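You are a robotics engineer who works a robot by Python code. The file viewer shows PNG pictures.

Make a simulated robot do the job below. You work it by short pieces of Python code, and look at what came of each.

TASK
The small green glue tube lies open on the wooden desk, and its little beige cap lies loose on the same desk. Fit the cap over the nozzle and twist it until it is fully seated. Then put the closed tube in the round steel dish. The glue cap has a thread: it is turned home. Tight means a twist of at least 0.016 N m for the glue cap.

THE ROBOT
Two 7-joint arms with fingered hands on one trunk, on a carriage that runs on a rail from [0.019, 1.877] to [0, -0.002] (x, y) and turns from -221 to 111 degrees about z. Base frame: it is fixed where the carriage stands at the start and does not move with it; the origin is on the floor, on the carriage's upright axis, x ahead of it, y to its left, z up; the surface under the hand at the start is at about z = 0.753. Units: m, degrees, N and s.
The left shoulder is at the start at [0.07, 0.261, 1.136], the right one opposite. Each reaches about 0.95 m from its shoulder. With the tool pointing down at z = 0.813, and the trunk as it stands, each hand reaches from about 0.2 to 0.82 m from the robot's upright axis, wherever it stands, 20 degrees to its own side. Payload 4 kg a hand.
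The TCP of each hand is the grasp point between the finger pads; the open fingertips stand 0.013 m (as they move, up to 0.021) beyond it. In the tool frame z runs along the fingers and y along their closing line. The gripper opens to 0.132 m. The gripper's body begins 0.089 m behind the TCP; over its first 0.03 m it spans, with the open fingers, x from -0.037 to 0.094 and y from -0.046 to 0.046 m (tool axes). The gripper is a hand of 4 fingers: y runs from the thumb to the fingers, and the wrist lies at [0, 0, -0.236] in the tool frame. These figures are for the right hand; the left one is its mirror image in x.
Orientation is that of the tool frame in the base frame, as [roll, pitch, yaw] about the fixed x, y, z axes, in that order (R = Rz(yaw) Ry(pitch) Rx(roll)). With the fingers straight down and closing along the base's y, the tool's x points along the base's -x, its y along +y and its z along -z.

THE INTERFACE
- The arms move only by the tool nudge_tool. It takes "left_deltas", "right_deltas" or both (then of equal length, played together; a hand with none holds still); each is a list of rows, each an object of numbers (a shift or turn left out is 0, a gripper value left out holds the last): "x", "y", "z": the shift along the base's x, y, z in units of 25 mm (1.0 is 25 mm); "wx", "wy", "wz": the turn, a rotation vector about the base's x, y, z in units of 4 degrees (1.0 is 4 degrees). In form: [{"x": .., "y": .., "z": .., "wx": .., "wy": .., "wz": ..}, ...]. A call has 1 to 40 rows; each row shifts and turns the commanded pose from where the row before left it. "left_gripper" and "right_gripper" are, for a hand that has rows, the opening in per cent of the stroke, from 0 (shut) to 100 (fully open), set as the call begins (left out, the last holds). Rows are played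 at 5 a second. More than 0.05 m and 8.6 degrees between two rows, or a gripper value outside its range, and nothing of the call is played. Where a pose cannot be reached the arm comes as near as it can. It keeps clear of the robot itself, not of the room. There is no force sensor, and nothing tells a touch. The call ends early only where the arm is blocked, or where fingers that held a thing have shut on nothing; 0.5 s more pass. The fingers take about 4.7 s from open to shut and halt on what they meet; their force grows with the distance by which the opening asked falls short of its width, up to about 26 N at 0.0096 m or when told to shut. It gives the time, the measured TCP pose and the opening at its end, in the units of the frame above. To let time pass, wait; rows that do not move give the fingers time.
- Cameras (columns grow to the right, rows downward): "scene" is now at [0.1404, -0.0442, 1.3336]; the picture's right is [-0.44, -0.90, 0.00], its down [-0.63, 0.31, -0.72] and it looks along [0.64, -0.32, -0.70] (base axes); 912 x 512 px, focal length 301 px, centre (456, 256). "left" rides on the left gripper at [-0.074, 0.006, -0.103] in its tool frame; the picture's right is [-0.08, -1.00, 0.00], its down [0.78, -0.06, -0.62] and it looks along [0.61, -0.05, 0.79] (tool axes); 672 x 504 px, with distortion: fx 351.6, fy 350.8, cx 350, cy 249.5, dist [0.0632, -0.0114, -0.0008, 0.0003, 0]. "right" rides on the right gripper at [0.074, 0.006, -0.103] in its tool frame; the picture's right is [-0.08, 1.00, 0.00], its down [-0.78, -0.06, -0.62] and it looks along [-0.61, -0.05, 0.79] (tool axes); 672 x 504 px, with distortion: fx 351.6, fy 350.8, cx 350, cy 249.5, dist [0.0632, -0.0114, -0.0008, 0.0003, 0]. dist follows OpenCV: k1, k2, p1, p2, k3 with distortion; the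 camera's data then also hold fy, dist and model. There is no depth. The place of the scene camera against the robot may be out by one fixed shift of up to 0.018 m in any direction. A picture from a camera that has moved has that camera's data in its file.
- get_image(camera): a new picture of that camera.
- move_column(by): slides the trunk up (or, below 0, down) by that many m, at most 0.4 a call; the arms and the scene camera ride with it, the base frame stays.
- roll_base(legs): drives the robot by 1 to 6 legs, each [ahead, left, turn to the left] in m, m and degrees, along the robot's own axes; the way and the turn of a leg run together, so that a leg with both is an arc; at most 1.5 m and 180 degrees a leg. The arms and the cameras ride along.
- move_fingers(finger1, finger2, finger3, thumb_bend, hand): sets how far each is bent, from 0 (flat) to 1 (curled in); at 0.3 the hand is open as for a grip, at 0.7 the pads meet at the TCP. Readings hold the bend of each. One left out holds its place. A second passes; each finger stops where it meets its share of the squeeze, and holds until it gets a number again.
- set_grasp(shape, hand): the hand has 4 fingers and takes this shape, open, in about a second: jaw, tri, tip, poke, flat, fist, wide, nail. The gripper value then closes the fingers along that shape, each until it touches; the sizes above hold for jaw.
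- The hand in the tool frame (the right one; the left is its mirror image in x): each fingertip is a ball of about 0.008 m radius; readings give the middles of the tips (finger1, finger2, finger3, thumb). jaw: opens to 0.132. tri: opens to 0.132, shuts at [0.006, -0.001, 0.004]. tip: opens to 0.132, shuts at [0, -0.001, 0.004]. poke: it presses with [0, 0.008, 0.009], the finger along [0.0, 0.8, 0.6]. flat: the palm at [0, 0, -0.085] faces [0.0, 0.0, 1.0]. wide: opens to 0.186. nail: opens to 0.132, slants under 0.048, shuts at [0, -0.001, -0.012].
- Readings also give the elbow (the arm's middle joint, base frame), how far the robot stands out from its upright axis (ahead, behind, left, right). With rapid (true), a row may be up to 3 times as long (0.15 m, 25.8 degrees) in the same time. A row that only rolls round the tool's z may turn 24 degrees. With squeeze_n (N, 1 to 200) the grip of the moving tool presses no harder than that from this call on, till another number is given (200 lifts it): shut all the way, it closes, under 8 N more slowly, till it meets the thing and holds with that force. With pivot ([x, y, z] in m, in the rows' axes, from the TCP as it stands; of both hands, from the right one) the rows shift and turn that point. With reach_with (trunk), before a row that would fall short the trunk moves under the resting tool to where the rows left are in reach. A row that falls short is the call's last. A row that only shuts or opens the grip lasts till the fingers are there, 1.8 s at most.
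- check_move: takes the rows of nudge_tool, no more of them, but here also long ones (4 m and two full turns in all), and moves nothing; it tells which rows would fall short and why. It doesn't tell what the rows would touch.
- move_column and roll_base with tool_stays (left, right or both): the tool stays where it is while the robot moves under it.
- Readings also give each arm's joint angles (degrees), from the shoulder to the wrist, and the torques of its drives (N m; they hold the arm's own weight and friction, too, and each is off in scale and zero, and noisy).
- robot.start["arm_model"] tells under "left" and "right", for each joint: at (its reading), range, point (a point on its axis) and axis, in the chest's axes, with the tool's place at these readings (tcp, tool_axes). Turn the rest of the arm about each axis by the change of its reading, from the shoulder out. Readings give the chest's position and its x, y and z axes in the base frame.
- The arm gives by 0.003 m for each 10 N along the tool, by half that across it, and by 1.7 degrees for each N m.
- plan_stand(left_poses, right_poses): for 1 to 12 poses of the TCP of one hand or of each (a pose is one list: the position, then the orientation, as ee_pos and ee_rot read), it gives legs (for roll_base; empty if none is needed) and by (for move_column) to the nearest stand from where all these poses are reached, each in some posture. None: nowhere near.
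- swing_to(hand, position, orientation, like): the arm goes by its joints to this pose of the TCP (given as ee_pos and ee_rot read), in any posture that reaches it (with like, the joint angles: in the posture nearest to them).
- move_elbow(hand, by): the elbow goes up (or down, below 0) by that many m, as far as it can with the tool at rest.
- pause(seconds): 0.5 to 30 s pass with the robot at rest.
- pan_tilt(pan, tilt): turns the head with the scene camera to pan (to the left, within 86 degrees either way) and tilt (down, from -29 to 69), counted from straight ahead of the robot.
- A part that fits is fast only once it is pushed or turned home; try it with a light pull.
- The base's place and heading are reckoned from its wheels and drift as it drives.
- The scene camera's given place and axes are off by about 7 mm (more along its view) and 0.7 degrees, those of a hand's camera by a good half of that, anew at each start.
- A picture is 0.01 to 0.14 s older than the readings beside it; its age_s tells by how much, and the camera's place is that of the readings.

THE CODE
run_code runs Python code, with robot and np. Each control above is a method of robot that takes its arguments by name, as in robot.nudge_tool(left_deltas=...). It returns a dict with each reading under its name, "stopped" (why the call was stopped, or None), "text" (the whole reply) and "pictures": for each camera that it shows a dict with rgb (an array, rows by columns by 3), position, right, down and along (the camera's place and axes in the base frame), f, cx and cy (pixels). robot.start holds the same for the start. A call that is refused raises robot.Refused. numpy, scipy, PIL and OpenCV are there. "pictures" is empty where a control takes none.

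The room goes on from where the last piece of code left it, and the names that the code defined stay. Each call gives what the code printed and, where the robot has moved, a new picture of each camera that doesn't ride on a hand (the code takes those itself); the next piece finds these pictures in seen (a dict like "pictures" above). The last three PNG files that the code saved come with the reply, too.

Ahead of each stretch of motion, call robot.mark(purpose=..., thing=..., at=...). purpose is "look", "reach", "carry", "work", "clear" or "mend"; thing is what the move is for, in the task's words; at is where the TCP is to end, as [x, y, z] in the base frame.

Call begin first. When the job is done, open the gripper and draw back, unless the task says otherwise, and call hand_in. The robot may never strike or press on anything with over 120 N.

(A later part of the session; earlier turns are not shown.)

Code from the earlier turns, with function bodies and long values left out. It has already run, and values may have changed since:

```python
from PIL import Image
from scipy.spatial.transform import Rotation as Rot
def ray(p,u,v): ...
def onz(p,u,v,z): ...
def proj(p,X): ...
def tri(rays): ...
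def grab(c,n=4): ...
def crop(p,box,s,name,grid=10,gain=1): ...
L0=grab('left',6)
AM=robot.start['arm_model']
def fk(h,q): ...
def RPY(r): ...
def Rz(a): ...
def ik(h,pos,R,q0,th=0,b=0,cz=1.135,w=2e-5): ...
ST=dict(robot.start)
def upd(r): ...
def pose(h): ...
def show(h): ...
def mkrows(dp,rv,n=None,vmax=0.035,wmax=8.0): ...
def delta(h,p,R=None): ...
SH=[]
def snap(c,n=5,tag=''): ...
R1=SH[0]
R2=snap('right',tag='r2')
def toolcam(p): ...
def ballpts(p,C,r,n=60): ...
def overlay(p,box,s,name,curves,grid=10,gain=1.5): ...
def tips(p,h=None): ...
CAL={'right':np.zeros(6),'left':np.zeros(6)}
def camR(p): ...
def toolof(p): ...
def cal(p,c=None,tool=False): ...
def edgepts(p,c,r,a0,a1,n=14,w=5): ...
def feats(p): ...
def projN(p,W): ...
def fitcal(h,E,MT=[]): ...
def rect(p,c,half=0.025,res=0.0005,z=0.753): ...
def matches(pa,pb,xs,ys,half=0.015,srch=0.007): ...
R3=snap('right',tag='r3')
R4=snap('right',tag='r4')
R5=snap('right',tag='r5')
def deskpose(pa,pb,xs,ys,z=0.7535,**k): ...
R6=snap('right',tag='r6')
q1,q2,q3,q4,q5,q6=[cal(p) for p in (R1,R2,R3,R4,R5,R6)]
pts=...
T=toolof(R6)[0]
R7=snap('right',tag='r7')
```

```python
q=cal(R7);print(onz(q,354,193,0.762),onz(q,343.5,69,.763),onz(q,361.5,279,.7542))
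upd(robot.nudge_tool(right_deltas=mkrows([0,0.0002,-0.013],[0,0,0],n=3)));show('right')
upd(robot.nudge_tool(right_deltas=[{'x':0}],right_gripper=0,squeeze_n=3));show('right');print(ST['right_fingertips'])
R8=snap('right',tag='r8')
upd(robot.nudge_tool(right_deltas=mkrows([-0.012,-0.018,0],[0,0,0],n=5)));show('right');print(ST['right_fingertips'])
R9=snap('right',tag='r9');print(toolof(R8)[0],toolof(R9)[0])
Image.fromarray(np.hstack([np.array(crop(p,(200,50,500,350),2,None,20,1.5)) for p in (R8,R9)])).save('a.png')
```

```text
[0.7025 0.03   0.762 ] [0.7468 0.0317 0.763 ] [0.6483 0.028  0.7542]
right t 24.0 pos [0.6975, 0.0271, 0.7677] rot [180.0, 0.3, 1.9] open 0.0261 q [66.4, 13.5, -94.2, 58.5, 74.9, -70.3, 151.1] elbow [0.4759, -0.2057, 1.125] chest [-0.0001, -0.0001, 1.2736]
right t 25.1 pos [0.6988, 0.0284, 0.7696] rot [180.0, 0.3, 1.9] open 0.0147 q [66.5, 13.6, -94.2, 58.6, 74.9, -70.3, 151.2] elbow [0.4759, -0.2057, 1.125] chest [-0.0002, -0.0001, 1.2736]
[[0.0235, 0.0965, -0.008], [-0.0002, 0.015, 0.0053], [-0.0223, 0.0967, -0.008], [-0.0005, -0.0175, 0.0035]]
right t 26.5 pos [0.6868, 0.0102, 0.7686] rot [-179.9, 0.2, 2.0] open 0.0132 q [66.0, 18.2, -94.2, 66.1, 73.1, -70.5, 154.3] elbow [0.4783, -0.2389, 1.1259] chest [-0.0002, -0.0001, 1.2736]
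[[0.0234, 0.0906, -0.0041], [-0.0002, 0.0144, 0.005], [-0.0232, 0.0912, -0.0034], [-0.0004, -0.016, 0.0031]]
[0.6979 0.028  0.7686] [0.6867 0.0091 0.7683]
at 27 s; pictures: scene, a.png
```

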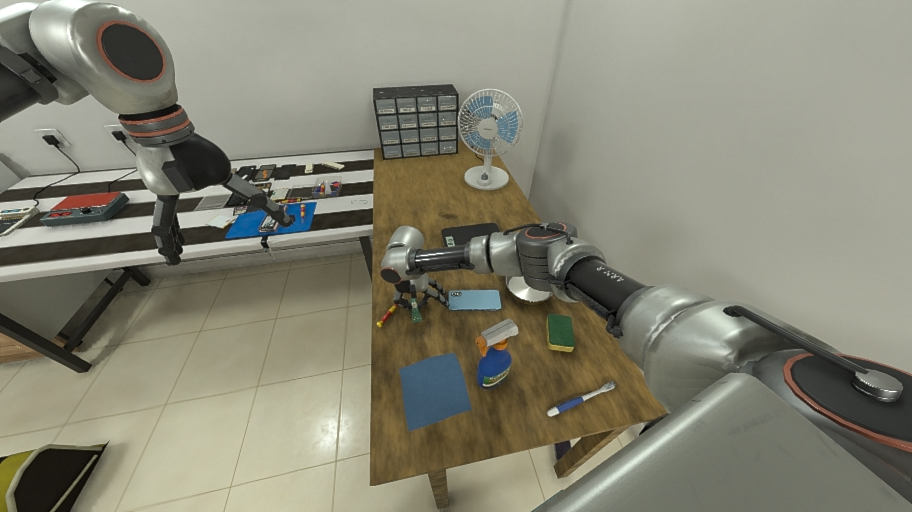

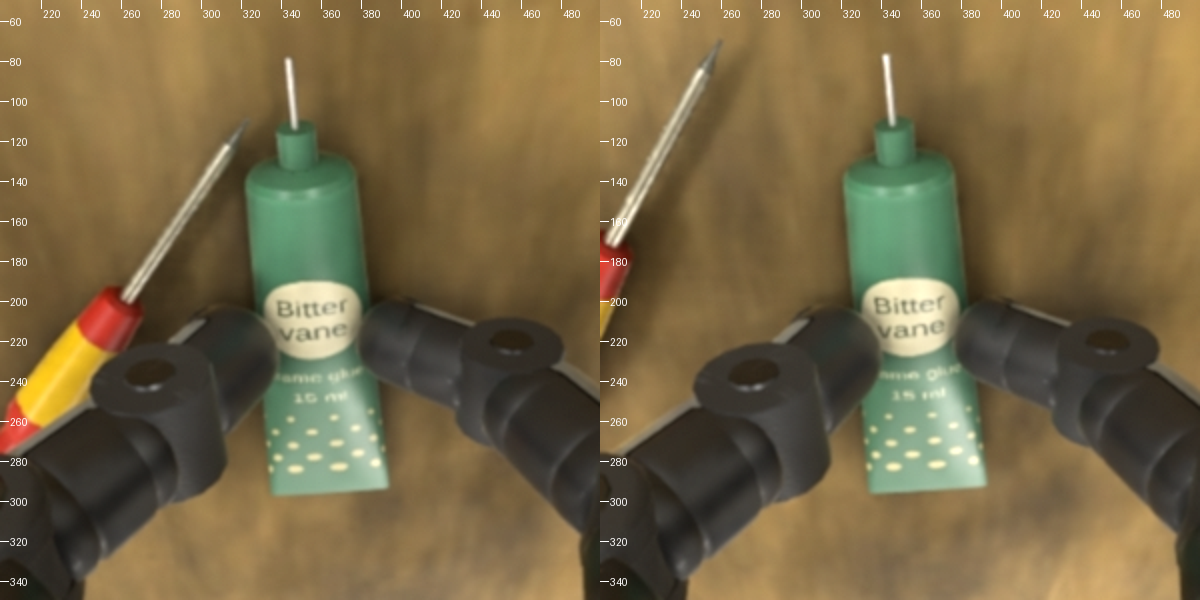

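```python
rows=[{'x':0},{'x':0},{'x':0}]+mkrows([0.0215,0.0012,-0.003],[0,0,0],n=4)
upd(robot.nudge_tool(right_deltas=rows,right_gripper=21));show('right');print(ST['right_fingertips'],ST['right_joint torques'])
R10=snap('right',tag='r10')
for p in (R7,R8,R9,R10): print(toolof(p)[0],deskpose(R3,p,np.arange(0.55,0.76,0.012),np.arange(-0.1,0.12,0.012),half=0.012,srch=0.004),p['st']['right_joint torques'])
crop(R10,(200,70,500,370),3,'a.png',20,1.5);
```

```text
right t 29.1 pos [0.7057, 0.0106, 0.7675] rot [-179.9, 0.2, 2.0] open 0.0283 q [66.1, 14.8, -93.2, 57.6, 75.0, -70.1, 148.7] elbow [0.4775, -0.2133, 1.1221] chest [-0.0006, 0.0002, 1.2745]
[[0.0227, 0.1022, -0.0118], [0.0002, 0.0209, 0.0052], [-0.0226, 0.1035, -0.0131], [0.0004, -0.0227, 0.0032]] [21.66, 1.33, 5.37, 0.07, -1.08, 0.21, -0.03]
[0.6974 0.0289 0.7805] (81, array([0.6975, 0.0289, 0.7805]), array([-0.008 ,  0.0423, -0.0079]), np.float64(0.29747885478736935)) [23.71, 0.01, 7.38, 0.76, -0.76, -0.08, -0.12]
[0.6979 0.028  0.7686] (75, array([0.6976, 0.0289, 0.7684]), array([-0.0527,  0.0169, -0.0275]), np.float64(0.46352093368630637)) [22.47, 0.07, 6.89, 0.99, -0.63, -0.12, -0.14]
[0.6867 0.0091 0.7683] (49, array([0.6855, 0.011 , 0.7687]), array([ 0.0173, -0.0915, -0.0362]), np.float64(0.8695170911322552)) [20.52, 0.94, 6.83, 0.95, -0.22, -0.59, -0.13]
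[0.7057 0.0104 0.7677] (64, array([0.7053, 0.0126, 0.7669]), array([ 0.0013, -0.0464, -0.0096]), np.float64(0.6176373699209741)) [21.66, 1.33, 5.37, 0.07, -1.08, 0.21, -0.03]
at 29 s; pictures: scene, a.png
```

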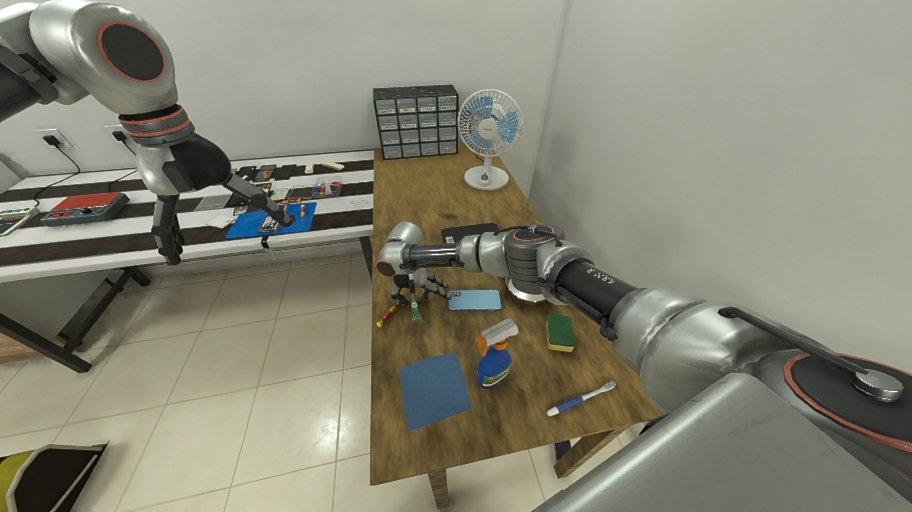

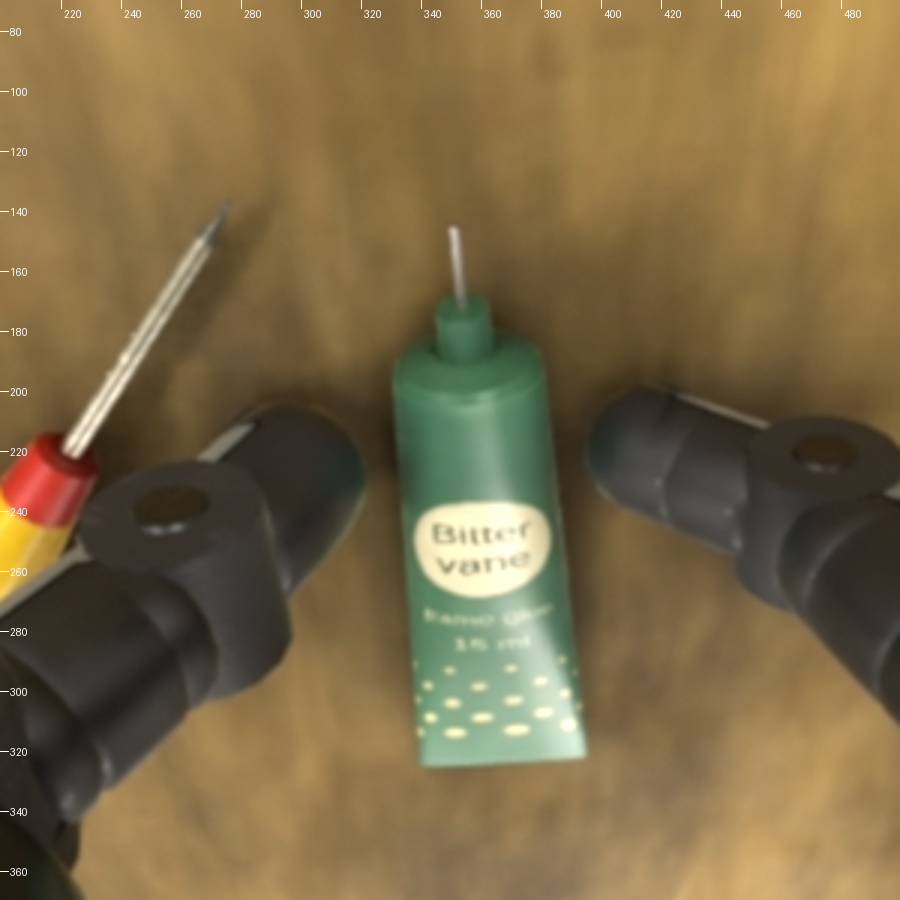

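```python
upd(robot.nudge_tool(right_deltas=[{'z':-0.02}],right_gripper=0,squeeze_n=9));show('right');print(ST['right_fingertips'],ST['right_joint torques'])
R11=snap('right',tag='r11')
print(deskpose(R3,R11,np.arange(0.55,0.76,0.012),np.arange(-0.1,0.12,0.012),half=0.012,srch=0.004))
crop(R11,(200,70,500,370),3,'a.png',20,1.5);
```

```text
right t 30.8 pos [0.7075, 0.0124, 0.7669] rot [-179.6, 0.0, 2.1] open 0.0172 q [66.0, 14.6, -93.2, 57.4, 74.9, -69.9, 148.7] elbow [0.476, -0.211, 1.1238] chest [-0.0001, 0.0004, 1.2745]
[[0.0228, 0.094, -0.0055], [-0.0002, 0.0131, 0.004], [-0.0236, 0.0944, -0.0055], [0.0, -0.0174, 0.0022]] [20.77, 0.51, 4.85, 0.16, -0.78, -0.43, -0.24]
(62, array([0.7067, 0.0139, 0.7668]), array([-0.0456, -0.0691,  0.0285]), np.float64(0.3116800453493159))
at 31 s; pictures: scene, a.png
```

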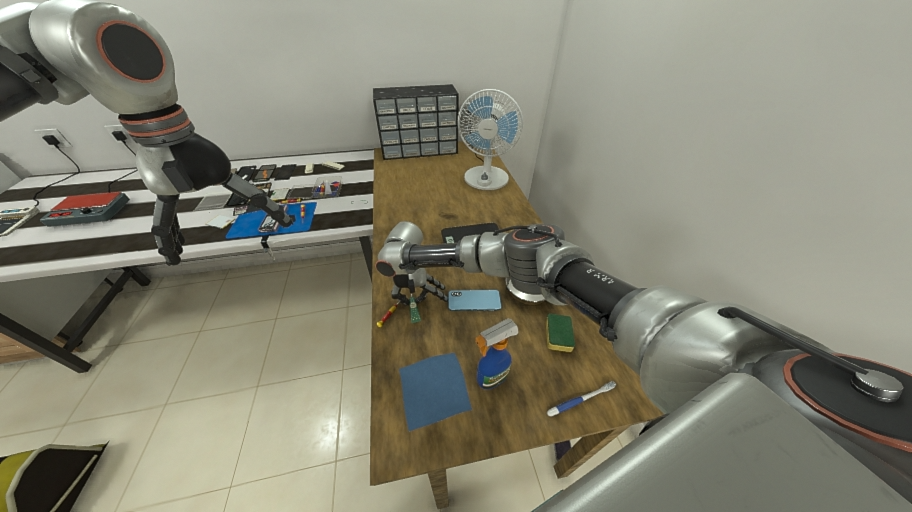

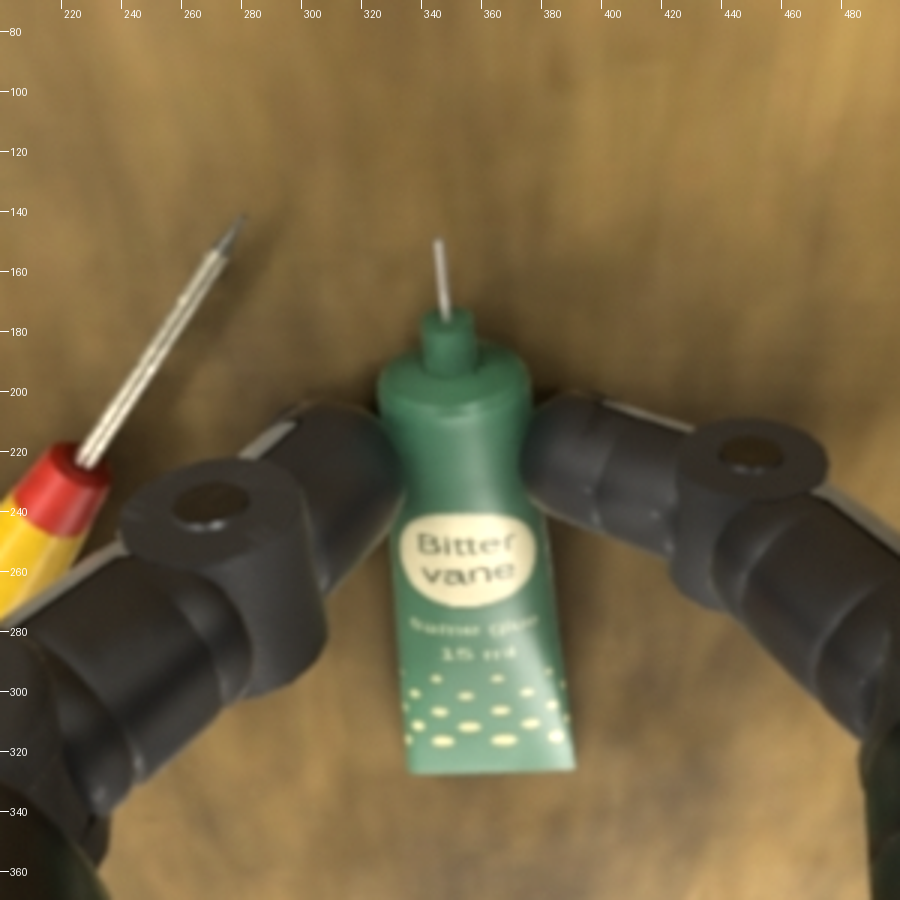

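```python
robot.mark(purpose='carry',thing='green glue tube',at=[0.62,-0.15,0.9])
upd(robot.nudge_tool(right_deltas=mkrows([0,0,0.03],[0,0,0],vmax=0.007)));show('right')
R12=snap('right',tag='r12');print(ST['right_fingertips'],ST['right_bend'])
Image.fromarray(np.hstack([np.array(crop(p,(260,90,460,390),3,None,20,1.5)) for p in (R11,R12)])).save('a.png')
```

```text
right t 32.8 pos [0.7072, 0.0117, 0.795] rot [179.9, 0.2, 2.0] open 0.017 q [68.6, 16.9, -93.6, 62.6, 75.9, -72.3, 151.2] elbow [0.4816, -0.2237, 1.1391] chest [0.001, 0.0005, 1.2742]
[[0.0242, 0.0839, 0.0028], [-0.0002, 0.0131, 0.004], [-0.0222, 0.0771, 0.004], [0.0, -0.0174, 0.0022]] [0.18, 0.68, 0.27, 0.64]
at 33 s; pictures: scene, a.png
```

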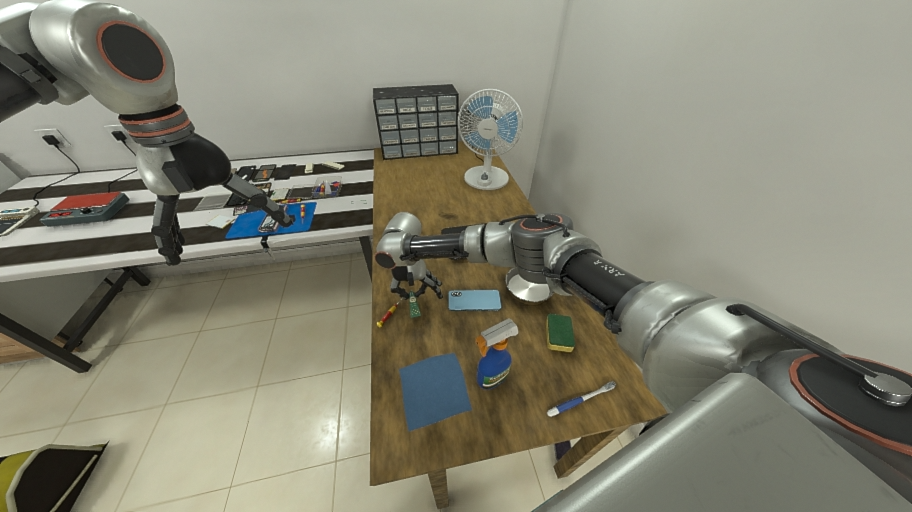

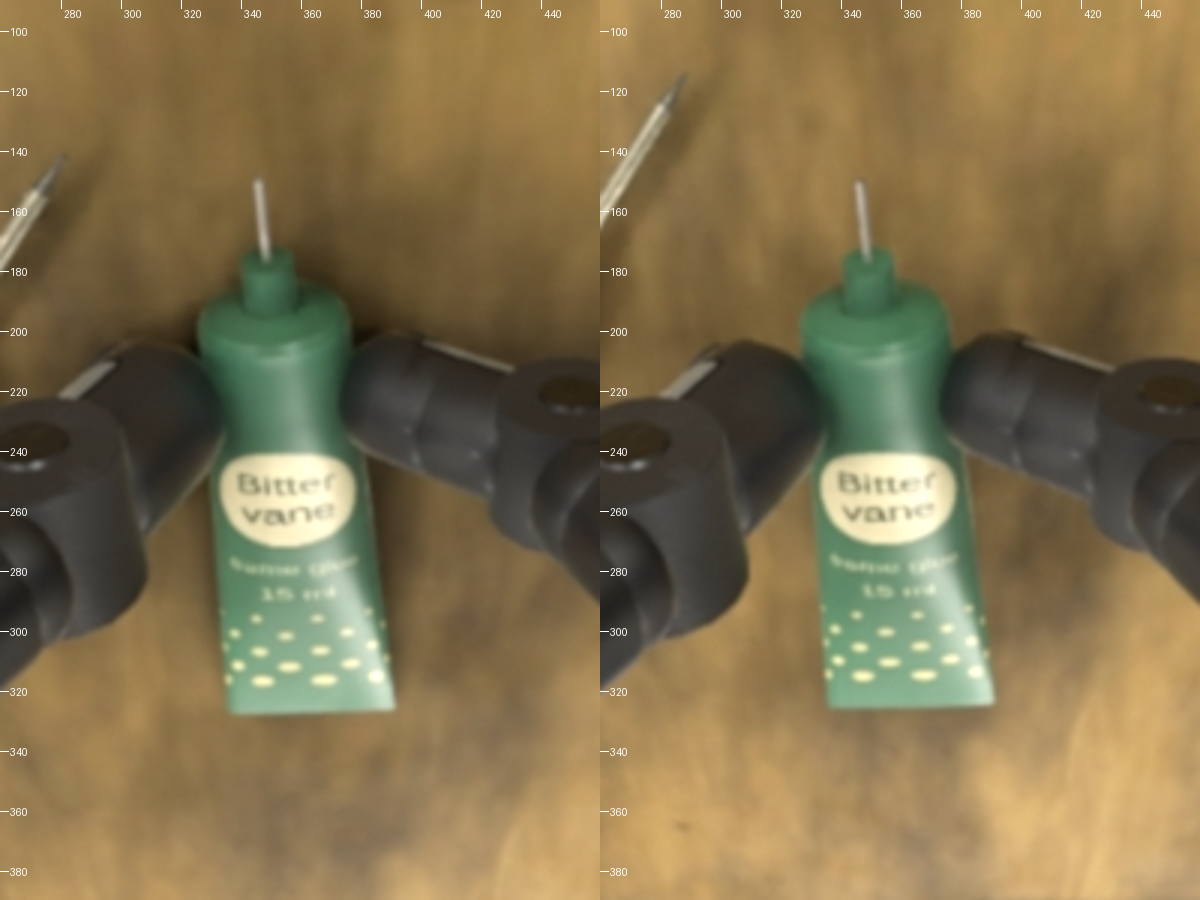

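```python
def ss(s,a=0,b=1):
    x=np.clip((s-a)/(b-a),0,1);return x*x*(3-2*x)
def path2rows(ps,Rs):
    return [dict(zip(['x','y','z','wx','wy','wz'],map(float,np.r_[(ps[i+1]-ps[i])/0.025,Rot.from_matrix(Rs[i+1]@Rs[i].T).as_rotvec(degrees=True)/4]))) for i in range(len(ps)-1)]
def clearance(h,q,th,cz=1.274):
    t,R,pts=fk(h,q);m=AM[h]
    C=Rz(th);W=lambda p:C@p+[0,0,cz]
    q2=np.array(q,float);q2[4]+=180;f5=(pts[5]+fk(h,q2)[2][5])/2
    segs=[(pts[3],pts[4],.07),(pts[4],f5,.05),(f5,pts[5],.055),(pts[5],t-R[:,2]*0.09,.05)]
    sp=np.array([[x,y,z] for x,y in [(0.44,-0.11),(0.455,-0.155),(0.468,-0.19)] for z in (0.8,0.87,0.935)])
    return min(np.linalg.norm(sp-W(a+(b-a)*s),axis=1).min()-r-0.02 for a,b,r in segs for s in np.linspace(0,1,12)),W(f5),W(pts[5])
T,R=toolof(R12)
PR=np.array([0.665,-0.225,0.95]);RR=Rz(30)@RPY([0,-84,0])@RPY([180,0,0])
rv=Rot.from_matrix(RR@R.T).as_rotvec();S=np.linspace(0,1,29)
ps=[T+(PR-T)*np.array([ss(s,0.05,0.8),ss(s,0.05,0.8),ss(s,0,0.55)]) for s in S];Rs=[Rot.from_rotvec(rv*ss(s,0.2,1)).as_matrix()@R for s in S]
q=np.array(ST['right_joint angles'])
for p_,R_ in list(zip(ps,Rs))[::2]:
    q,e,el=ik('right',p_,R_,q,14.7,0,1.274);print(q.round(0),round(e,4),el,*clearance('right',q,14.7))
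for th in [5,-5,-15,-25,-33]:
    q,e,el=ik('right',PR,RR,q,th,0,1.274);print(th,q.round(0),round(e,4),el,*clearance('right',q,th))
rowsR=path2rows(ps,Rs)
TL,RL=pose('left');PL=np.array([0.64,0.14,1.0])
rowsL=path2rows([TL+(PL-TL)*ss(s,0.3,1) for s in S],[RL for s in S])
print(robot.check_move(right_deltas=rowsR,left_deltas=rowsL)['text'])
q=np.array(ST['left_joint angles'])
for th in [14.7,0,-15,-33]:
    q,e,el=ik('left',PL,RL,q,th,0,1.274);print('L',th,q.round(0),round(e,4),el)
for p_ in ([0.794,0.03,0.772],[0.665,-0.225,0.98]):
    q,e,el=ik('left',p_,RPY([180,0,300]),q,-33,0,1.274);print('L',q.round(0),round(e,4),el)
```

```text
[ 69.  17. -94.  62.  76. -73. 151.] 0.0 [ 0.4827 -0.2232  1.1394] 0.09897528262488782 [0.65   0.0423 1.0315] [0.7079 0.0131 1.0313]
[ 69.  17. -93.  64.  76. -73. 152.] 0.0 [ 0.4841 -0.2268  1.143 ] 0.10315378089815617 [0.6497 0.0412 1.0386] [0.7078 0.0126 1.0385]
[ 71.  20. -93.  68.  76. -75. 153.] 0.0 [ 0.4875 -0.2446  1.1527] 0.11374590068828887 [0.6473 0.0302 1.0574] [0.7061 0.0031 1.0572]
[ 72.  25. -92.  75.  77. -77. 155.] 0.0 [ 0.49   -0.2736  1.1665] 0.12934635276054182 [0.6428 0.0092 1.0837] [ 0.7024 -0.0161  1.0836]
[ 74.  32. -92.  85.  75. -78. 158.] 0.0 [ 0.4868 -0.3166  1.1813] 0.14768439769631728 [ 0.6264 -0.0238  1.1108] [ 0.6873 -0.0456  1.1131]
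[ 75.  40. -91.  97.  70. -76. 160.] 0.0 [ 0.4737 -0.3686  1.1935] 0.1669000812627959 [ 0.5971 -0.0667  1.1321] [ 0.659  -0.0841  1.14  ]
[ 74.  49. -91. 109.  61. -72. 162.] 0.0 [ 0.4489 -0.4224  1.2004] 0.152596156100225 [ 0.5603 -0.1155  1.1411] [ 0.6216 -0.1288  1.1572]
[ 71.  58. -91. 118.  49. -66. 164.] 0.0 [ 0.413  -0.4727  1.2014] 0.12968317118592285 [ 0.5215 -0.1669  1.1318] [ 0.5801 -0.1768  1.1577]
[ 65.  67. -92. 123.  32. -56. 167.] 0.0 [ 0.3704 -0.5143  1.1983] 0.09409010240999284 [ 0.4867 -0.2193  1.1005] [ 0.5399 -0.2245  1.1372]
[ 48.  73. -81. 123.  11. -44. 172.] 0.0 [ 0.3245 -0.5435  1.1836] 0.07119571641803045 [ 0.4615 -0.2684  1.0582] [ 0.5059 -0.2677  1.1054]
[ 11.  71. -46. 119.  -8. -34. 172.] 0.0 [ 0.2679 -0.555   1.1349] 0.06443175572564465 [ 0.4464 -0.3023  1.0147] [ 0.4814 -0.3022  1.0692]
[ -8.  61. -25. 114. -23. -22. 172.] 0.0 [ 0.2175 -0.5433  1.08  ] 0.06597693696267569 [ 0.4418 -0.3229  0.974 ] [ 0.4676 -0.3241  1.0335]
[-13.  49. -14. 109. -31. -10. 167.] 0.0 [ 0.1771 -0.5088  1.0233] 0.06386183967502566 [ 0.442  -0.3262  0.9421] [ 0.4624 -0.3344  1.0031]
[-14.  41.  -8. 105. -34.  -1. 161.] 0.0 [ 0.1555 -0.4762  0.9893] 0.06271225974941841 [ 0.4436 -0.326   0.9217] [ 0.4614 -0.3405  0.9823]
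[-14.  38.  -6. 104. -35.   2. 159.] 0.0 [ 0.1495 -0.4635  0.9786] 0.06263601372249622 [ 0.4445 -0.3257  0.9145] [ 0.4615 -0.3426  0.9747]
5 [  2.  38. -25.  98. -35.   1. 161.] 0.0 [ 0.1522 -0.4705  0.9751] 0.0626339848435962 [ 0.4452 -0.327   0.914 ] [ 0.4615 -0.3426  0.9747]
-5 [ 18.  34. -41.  90. -35.   2. 162.] 0.0 [ 0.1506 -0.4665  0.9757] 0.06263328465870285 [ 0.4458 -0.3282  0.9135] [ 0.4615 -0.3426  0.9747]
-15 [ 29.  25. -53.  81. -35.   5. 162.] 0.0 [ 0.1448 -0.4507  0.9802] 0.06263343483270864 [ 0.4461 -0.3288  0.9133] [ 0.4615 -0.3426  0.9747]
-25 [ 37.  14. -61.  70. -34.  10. 162.] 0.0 [ 0.137  -0.4236  0.989 ] 0.06263347944745454 [ 0.4458 -0.3283  0.9135] [ 0.4615 -0.3426  0.9747]
-33 [ 41.   4. -65.  59. -33.  15. 160.] 0.0 [ 0.1317 -0.3941  1.0005] 0.06263361053839567 [ 0.4449 -0.3265  0.9142] [ 0.4615 -0.3426  0.9747]
every row is in reach
left fingertips at the last pose, as now bent (base frame): [[0.643, 0.217, 0.995], [0.621, 0.211, 0.995], [0.599, 0.205, 0.995], [0.659, 0.066, 0.996]]
right fingertips at the last pose, as now bent (base frame): [[0.712, -0.297, 0.972], [0.676, -0.236, 0.949], [0.706, -0.292, 0.926], [0.659, -0.209, 0.949]]
L 14.7 [ 87.  -0. -90.  44. -93.  88. -46.] 0.0 [0.3696 0.3317 1.2514]
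L 0 [ 86.  25. -90.  68. -93.  88. -32.] 0.0 [0.4208 0.3885 1.2517]
L -15 [ 86.  49. -90.  86. -93.  87. -24.] 0.0 [0.4601 0.418  1.2549]
L -33 [ 85.  79. -90. 102. -92.  85. -20.] 0.0 [0.4802 0.4292 1.2651]
L [ 65.  40. -89.  37. -89.  65.  60.] 0.0 [0.5507 0.2097 1.1452]
L [ 85.  24. -91.  57. -92.  85.  96.] 0.0 [0.5622 0.0894 1.2447]
at 33 s; pictures: scene
```

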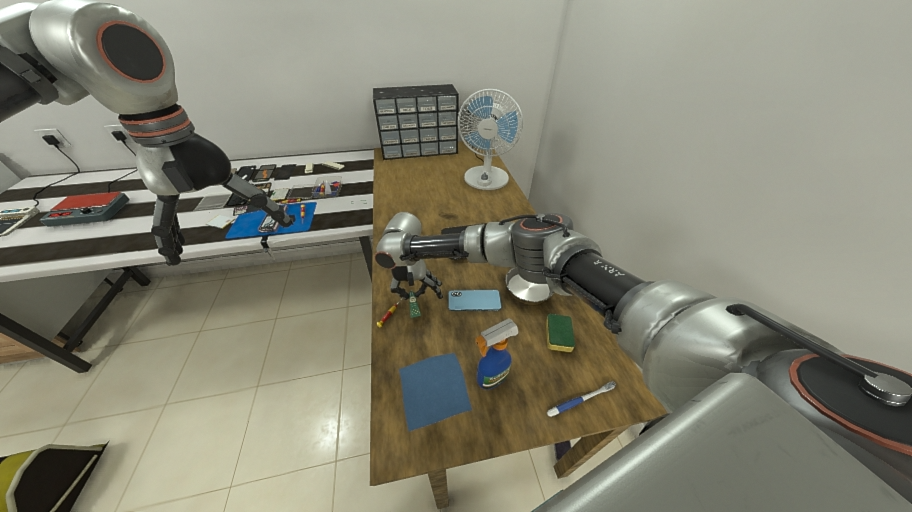

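```python
PR=np.array([0.625,-0.195,0.96]);RR=Rz(60)@RPY([0,-84,0])@RPY([180,0,0])
rv=Rot.from_matrix(RR@R.T).as_rotvec()
ps=[T+(PR-T)*np.array([ss(s,0.3,1),ss(s,0.05,0.85),ss(s,0,0.55)]) for s in S];Rs=[Rot.from_rotvec(rv*ss(s,0.12,1)).as_matrix()@R for s in S]
q=np.array(ST['right_joint angles'])
for p_,R_ in list(zip(ps,Rs))[::2]:
    q,e,el=ik('right',p_,R_,q,14.7,0,1.274);print(q.round(0),round(e,4),el,*clearance('right',q,14.7))
for th in [5,-5,-15,-25,-33]:
    q,e,el=ik('right',PR,RR,q,th,0,1.274);print(th,q.round(0),round(e,4),el,*clearance('right',q,th))
rowsR=path2rows(ps,Rs)
print(robot.check_move(right_deltas=rowsR,left_deltas=rowsL)['text'])
print(ik('left',PR+[0,0,0.03],RPY([180,0,330]),np.array([85,24,-91,57,-92,85,96.]),-33,0,1.274))
```

```text
[ 69.  17. -94.  62.  76. -73. 151.] 0.0 [ 0.4827 -0.2232  1.1394] 0.09897528262488782 [0.65   0.0423 1.0315] [0.7079 0.0131 1.0313]
[ 69.  17. -93.  64.  76. -73. 152.] 0.0 [ 0.4842 -0.2268  1.1432] 0.10347369378545561 [0.6498 0.0413 1.0391] [0.7079 0.0127 1.0389]
[ 71.  20. -93.  68.  76. -75. 153.] 0.0 [ 0.4879 -0.2423  1.1535] 0.11504197236289211 [0.6485 0.0323 1.059 ] [0.7073 0.005  1.0589]
[ 72.  25. -92.  77.  75. -75. 155.] 0.0 [ 0.4897 -0.2771  1.1668] 0.12921729221624692 [0.6379 0.0083 1.085 ] [ 0.6981 -0.0156  1.0867]
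[ 74.  33. -91.  88.  71. -73. 156.] 0.0 [ 0.4846 -0.3242  1.1799] 0.14646999387325804 [ 0.6185 -0.0285  1.1109] [ 0.6799 -0.0485  1.1164]
[ 74.  41. -90.  99.  66. -69. 155.] 0.0 [ 0.4693 -0.3771  1.1898] 0.16254338019107292 [ 0.5928 -0.0749  1.1302] [ 0.6544 -0.0918  1.1413]
[ 72.  51. -89. 109.  59. -62. 153.] 0.0 [ 0.4419 -0.4316  1.1952] 0.15508795299198427 [ 0.562  -0.1277  1.1372] [ 0.6226 -0.1426  1.1547]
[ 69.  60. -89. 116.  50. -51. 151.] 0.0 [ 0.4038 -0.4819  1.197 ] 0.12735188596907684 [ 0.531  -0.1834  1.1272] [ 0.5895 -0.1975  1.1513]
[ 62.  69. -88. 119.  39. -36. 149.] 0.0 [ 0.3608 -0.5218  1.1968] 0.09818843601522233 [ 0.5041 -0.2396  1.097 ] [ 0.5596 -0.2523  1.1279]
[ 49.  74. -82. 118.  23. -18. 152.] 0.0 [ 0.321  -0.5481  1.1925] 0.08577114758048383 [ 0.4859 -0.2946  1.0557] [ 0.5361 -0.3025  1.0959]
[ 19.  74. -53. 114.  10.  -4. 151.] 0.0 [ 0.2788 -0.5607  1.1617] 0.08816088575395883 [ 0.4752 -0.3357  1.017 ] [ 0.5203 -0.3441  1.0627]
[  1.  71. -36. 110.  10.   8. 141.] 0.0 [ 0.2483 -0.5618  1.1334] 0.0829950183108426 [ 0.4666 -0.3586  0.9878] [ 0.5117 -0.3738  1.0319]
[ -4.  68. -31. 107.   9.  18. 135.] 0.0 [ 0.2346 -0.558   1.1153] 0.07835265153200657 [ 0.4632 -0.3708  0.9643] [ 0.5082 -0.3895  1.007 ]
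[ -5.  66. -30. 104.   9.  24. 132.] 0.0 [ 0.2295 -0.5538  1.104 ] 0.07471305211154702 [ 0.4626 -0.376   0.9485] [ 0.5075 -0.3963  0.9906]
[ -5.  65. -30. 103.   8.  26. 131.] 0.0 [ 0.2282 -0.5521  1.1001] 0.07349874688952818 [ 0.4627 -0.3778  0.9428] [ 0.5076 -0.3986  0.9847]
5 [ 21.  57. -53.  94.  -4.  27. 143.] 0.0 [ 0.2154 -0.5437  1.0721] 0.07349139917301714 [ 0.4708 -0.3836  0.9335] [ 0.5076 -0.3986  0.9847]
-5 [ 37.  46. -67.  84. -10.  30. 150.] 0.0 [ 0.2049 -0.5275  1.0583] 0.07349432613518711 [ 0.4766 -0.3874  0.9289] [ 0.5076 -0.3986  0.9847]
-15 [ 47.  32. -76.  73. -13.  35. 154.] 0.0 [ 0.195  -0.5025  1.0552] 0.07349515236743537 [ 0.4795 -0.3894  0.927 ] [ 0.5076 -0.3986  0.9847]
-25 [ 54.  17. -83.  59. -13.  42. 155.] 0.0 [ 0.1862 -0.4656  1.0601] 0.07349426435514361 [ 0.4805 -0.39    0.9265] [ 0.5076 -0.3986  0.9847]
-33 [ 57.   4. -88.  44. -12.  49. 154.] 0.0 [ 0.1824 -0.4227  1.0697] 0.07349268784022844 [ 0.4801 -0.3897  0.9267] [ 0.5076 -0.3986  0.9847]
every row is in reach
left fingertips at the last pose, as now bent (base frame): [[0.643, 0.217, 0.995], [0.621, 0.211, 0.995], [0.599, 0.205, 0.995], [0.659, 0.066, 0.996]]
right fingertips at the last pose, as now bent (base frame): [[0.7, -0.234, 0.982], [0.639, -0.199, 0.959], [0.693, -0.233, 0.936], [0.611, -0.185, 0.959]]
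(array([ 85.9216,  30.2003, -90.7825,  71.8475, -92.4727,  86.2091, 134.752 ]), np.float64(8.368417006898249e-06), array([0.5707, 0.1317, 1.2495]))
at 33 s; pictures: scene
```

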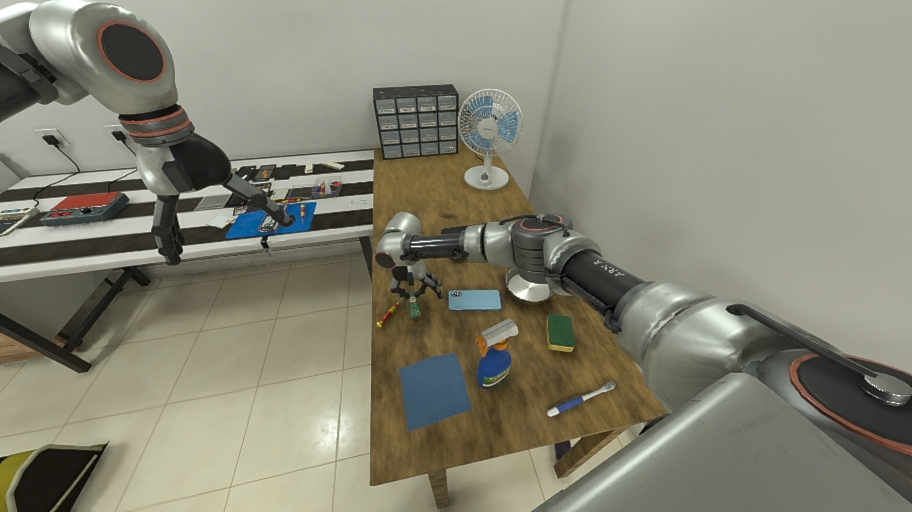

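```python
PL=np.array([0.64,0.16,1.0])
rowsL=path2rows([TL+(PL-TL)*ss(s,0.3,1) for s in S],[Rz(75*ss(s,0.3,1))@RL for s in S])
print(robot.check_move(right_deltas=rowsR,left_deltas=rowsL)['text'][:200])
robot.mark(purpose='carry',thing='green glue tube',at=PR.tolist())
upd(robot.nudge_tool(right_deltas=rowsR,left_deltas=rowsL,left_gripper=40));show('right');show('left')
R13=snap('right',tag='r13');L2=snap('left',tag='l2');print(ST['right_fingertips'],ST['right_bend'])
Image.fromarray(R13['rgb']).save('r.png');Image.fromarray(L2['rgb']).save('l.png')
Image.fromarray(np.hstack([np.array(crop(p,(260,90,460,390),3,None,20,1.5)) for p in (R12,R13)])).save('a.png')
```

```text
every row is in reach
left fingertips at the last pose, as now bent (base frame): [[0.566, 0.182, 0.995], [0.566, 0.159, 0.995], [0.566, 0.136, 0.995], [0.716, 0.159, 0.996]]
right fingertips at the l
right t 38.7 pos [0.6262, -0.1962, 0.9605] rot [-179.8, -84.5, 60.1] open 0.017 q [-6.6, 62.4, -26.9, 100.7, 1.7, 27.8, 136.0] elbow [0.2228, -0.5474, 1.088] chest [0.0011, 0.0005, 1.2739]
left t 38.7 pos [0.639, 0.1597, 0.9987] rot [-179.9, -0.1, -90.4] open 0.0515 q [86.4, 2.3, -89.8, 45.9, -92.5, 87.4, 28.6] elbow [0.3667, 0.3481, 1.2487] chest [0.0011, 0.0005, 1.2739]
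[[0.0242, 0.0839, 0.0028], [-0.0002, 0.0131, 0.004], [-0.0222, 0.0771, 0.004], [0.0, -0.0174, 0.0022]] [0.18, 0.68, 0.27, 0.64]
at 39 s; pictures: scene, r.png, l.png, a.png
```

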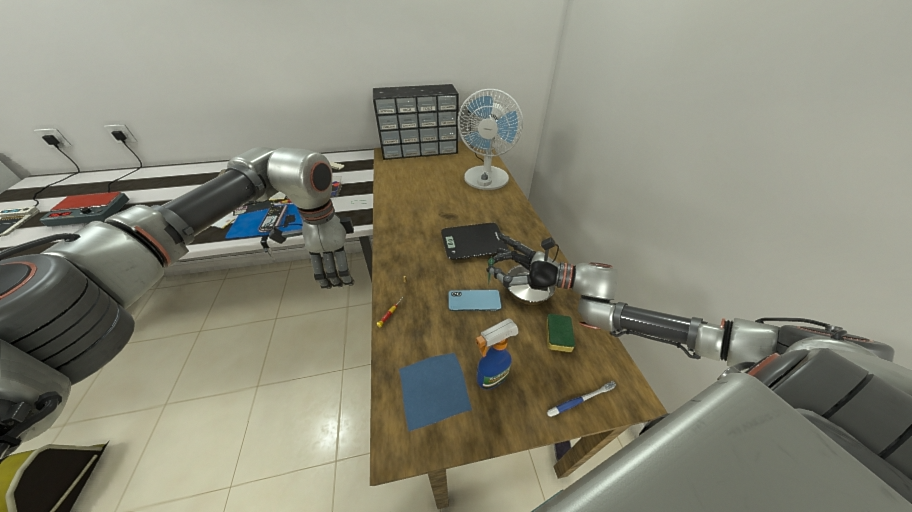

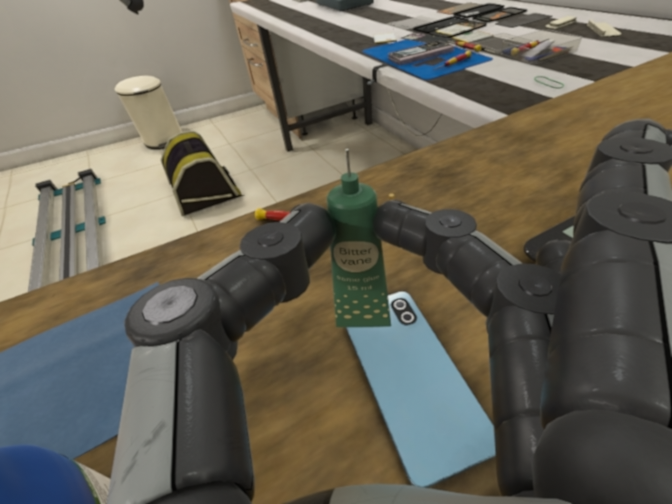

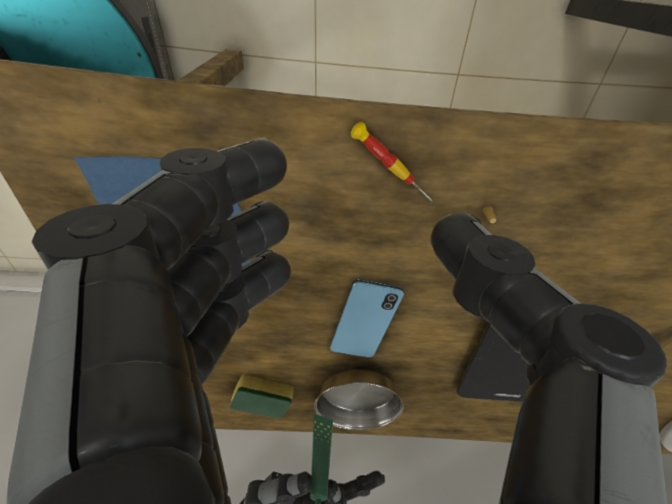

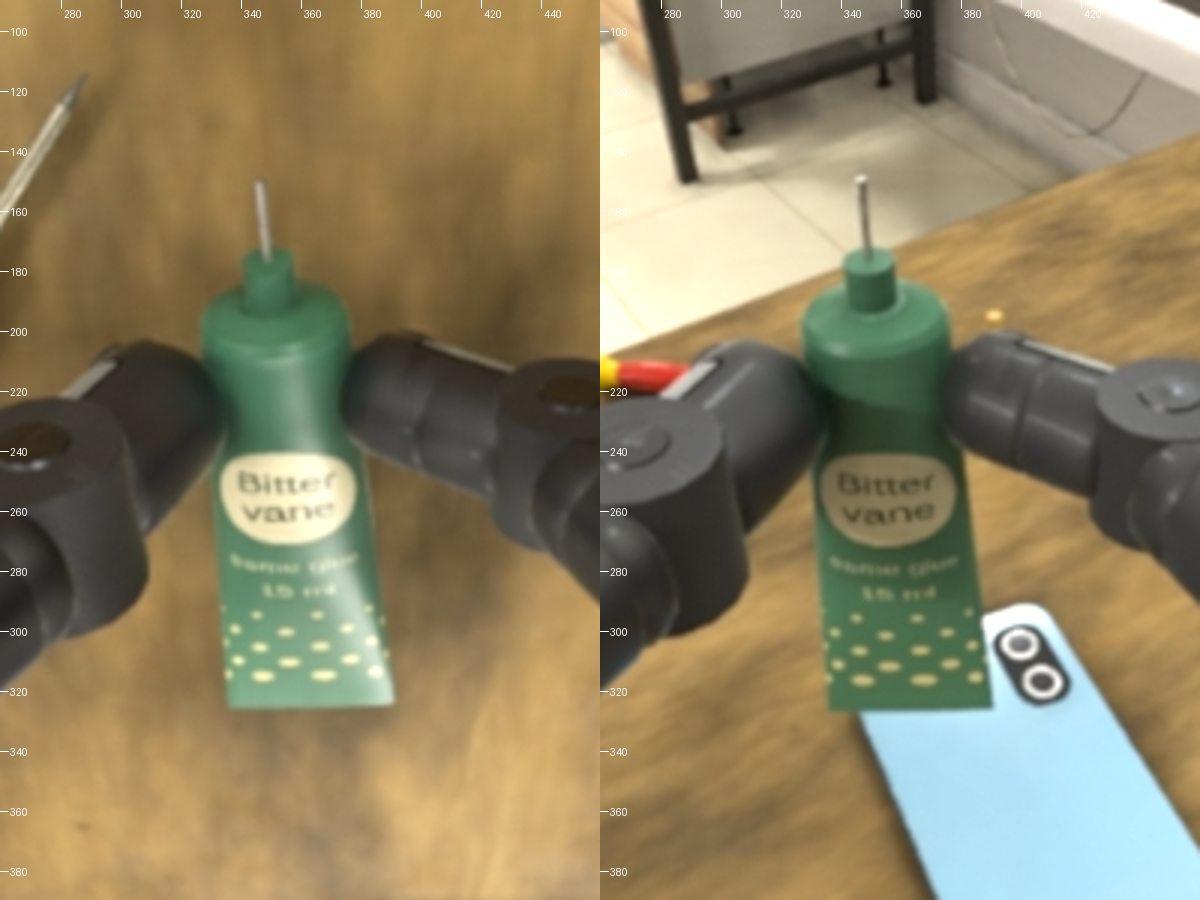

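```python
robot.mark(purpose='reach',thing='beige cap',at=[0.794,0.03,0.772])
r=upd(robot.roll_base(legs=[[0,0,-47]],tool_stays='both'));show('right');show('left');print(ST['robot x, y, heading'])
upd(robot.pan_tilt(pan=18,tilt=44))
L3=snap('left',tag='l3');R14=snap('right',tag='r14')
print(ST['left_fingertips'])
L1=SH[1]
overlay(L3,(200,120,520,320),4,'a.png',[(ballpts(cal(L3,tool=True),np.array(c),0.008),'red') for c in L3['st']['left_fingertips']],gain=2)
overlay(L1,(80,100,640,300),2,'c.png',[(ballpts(cal(L1,tool=True),np.array(c),0.008),'red') for c in L1['st']['left_fingertips']],20,gain=2)
Image.fromarray(R14['rgb']).save('r.png')
```

```text
right t 45.6 pos [0.63, -0.1858, 0.9591] rot [179.2, -84.2, 61.7] open 0.0151 q [55.6, 4.6, -85.4, 44.4, -13.9, 49.7, 154.7] elbow [0.1904, -0.4212, 1.0671] chest [-0.001, 0.0007, 1.275]
left t 45.6 pos [0.6376, 0.1712, 0.9994] rot [180.0, 0.2, -89.7] open 0.0515 q [82.1, 80.8, -87.1, 101.5, -92.2, 85.6, 52.4] elbow [0.4605, 0.4478, 1.265] chest [-0.001, 0.0007, 1.275]
[-0.0002, 0.0011, -31.0]
[[-0.0237, 0.0339, 0.0043], [0.0003, 0.034, 0.0055], [0.0235, 0.0342, 0.0057], [-0.0002, -0.0351, 0.0033]]
at 47 s; pictures: scene, a.png, c.png, r.png
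```

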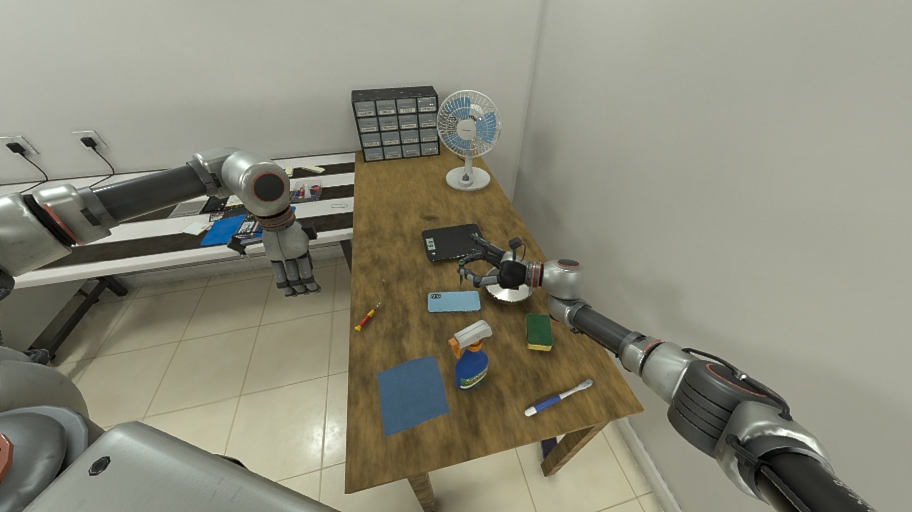

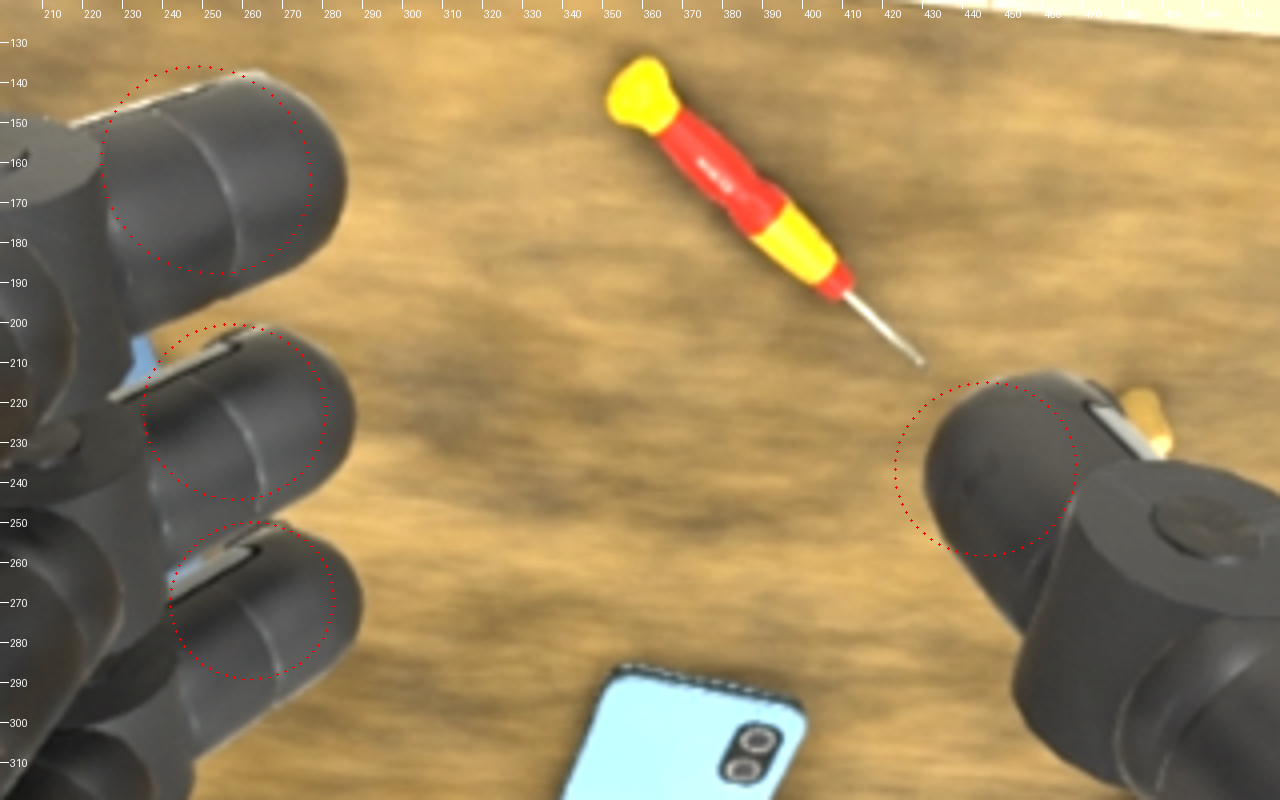

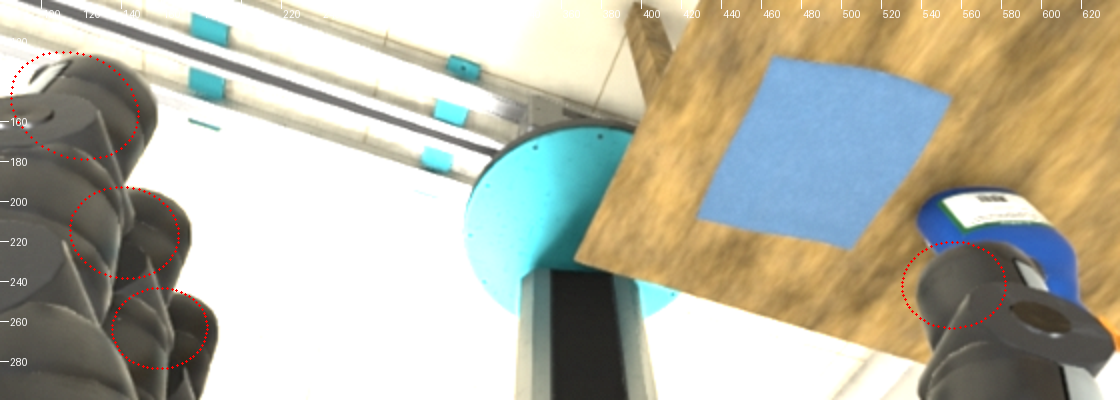

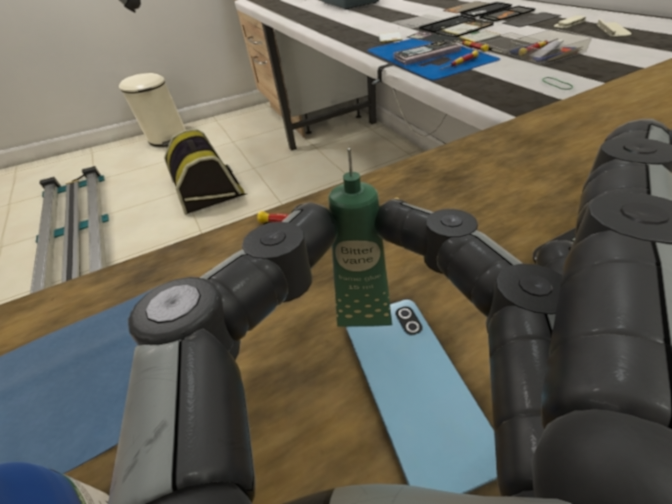

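```python
print(ST['right_fingertips'],ST['right_bend'])
Image.fromarray(np.hstack([np.array(crop(p,(300,130,400,340),5,None,20,1.5)) for p in (R13,R14)])).save('a.png')
EL=[(L3,0,edgepts(L3,(260,164),26,-65,55)),(L3,1,edgepts(L3,(265,223),23,-70,50)),(L3,2,edgepts(L3,(270,270),20,-70,50)),(L3,3,edgepts(L3,(455,237),24.5,155,265)),
(L1,0,edgepts(L1,(131,154),27,-65,25,8)),(L1,1,edgepts(L1,(152,217),23,-70,25,8)),(L1,2,edgepts(L1,(168,265),20,-70,25,8)),(L0,3,edgepts(L1,(563,245),25,160,205,5))]
CAL['left']=fitcal('left',EL)
overlay(L3,(200,120,520,320),4,'b.png',[(ballpts(cal(L3,tool=True),np.array(c),0.008),'red') for c in L3['st']['left_fingertips']]+[(e[2],'cyan') for e in EL[:4]],gain=2)
print(onz(cal(L3),484.5,220.5,0.7535),onz(cal(L3),489.5,231,0.7735),toolof(L3)[0])
```

```text
[[0.0231, 0.0849, 0.0011], [0.0, 0.0131, 0.0047], [-0.0222, 0.0771, 0.004], [0.0004, -0.0169, 0.0029]] [0.18, 0.67, 0.27, 0.65]
t mm [0.2922 3.1639 0.9439] +- [0.5934 0.6889 0.6352] rot [-0.223  -0.0578 -0.1981] r [0.0077 0.0089] desk 0.753 +- 0.002 cost 9.868616343918655
[0.8023 0.0321 0.7535] [0.8023 0.0311 0.7735] [0.6371 0.1713 0.9997]
at 47 s; pictures: a.png, b.png
```

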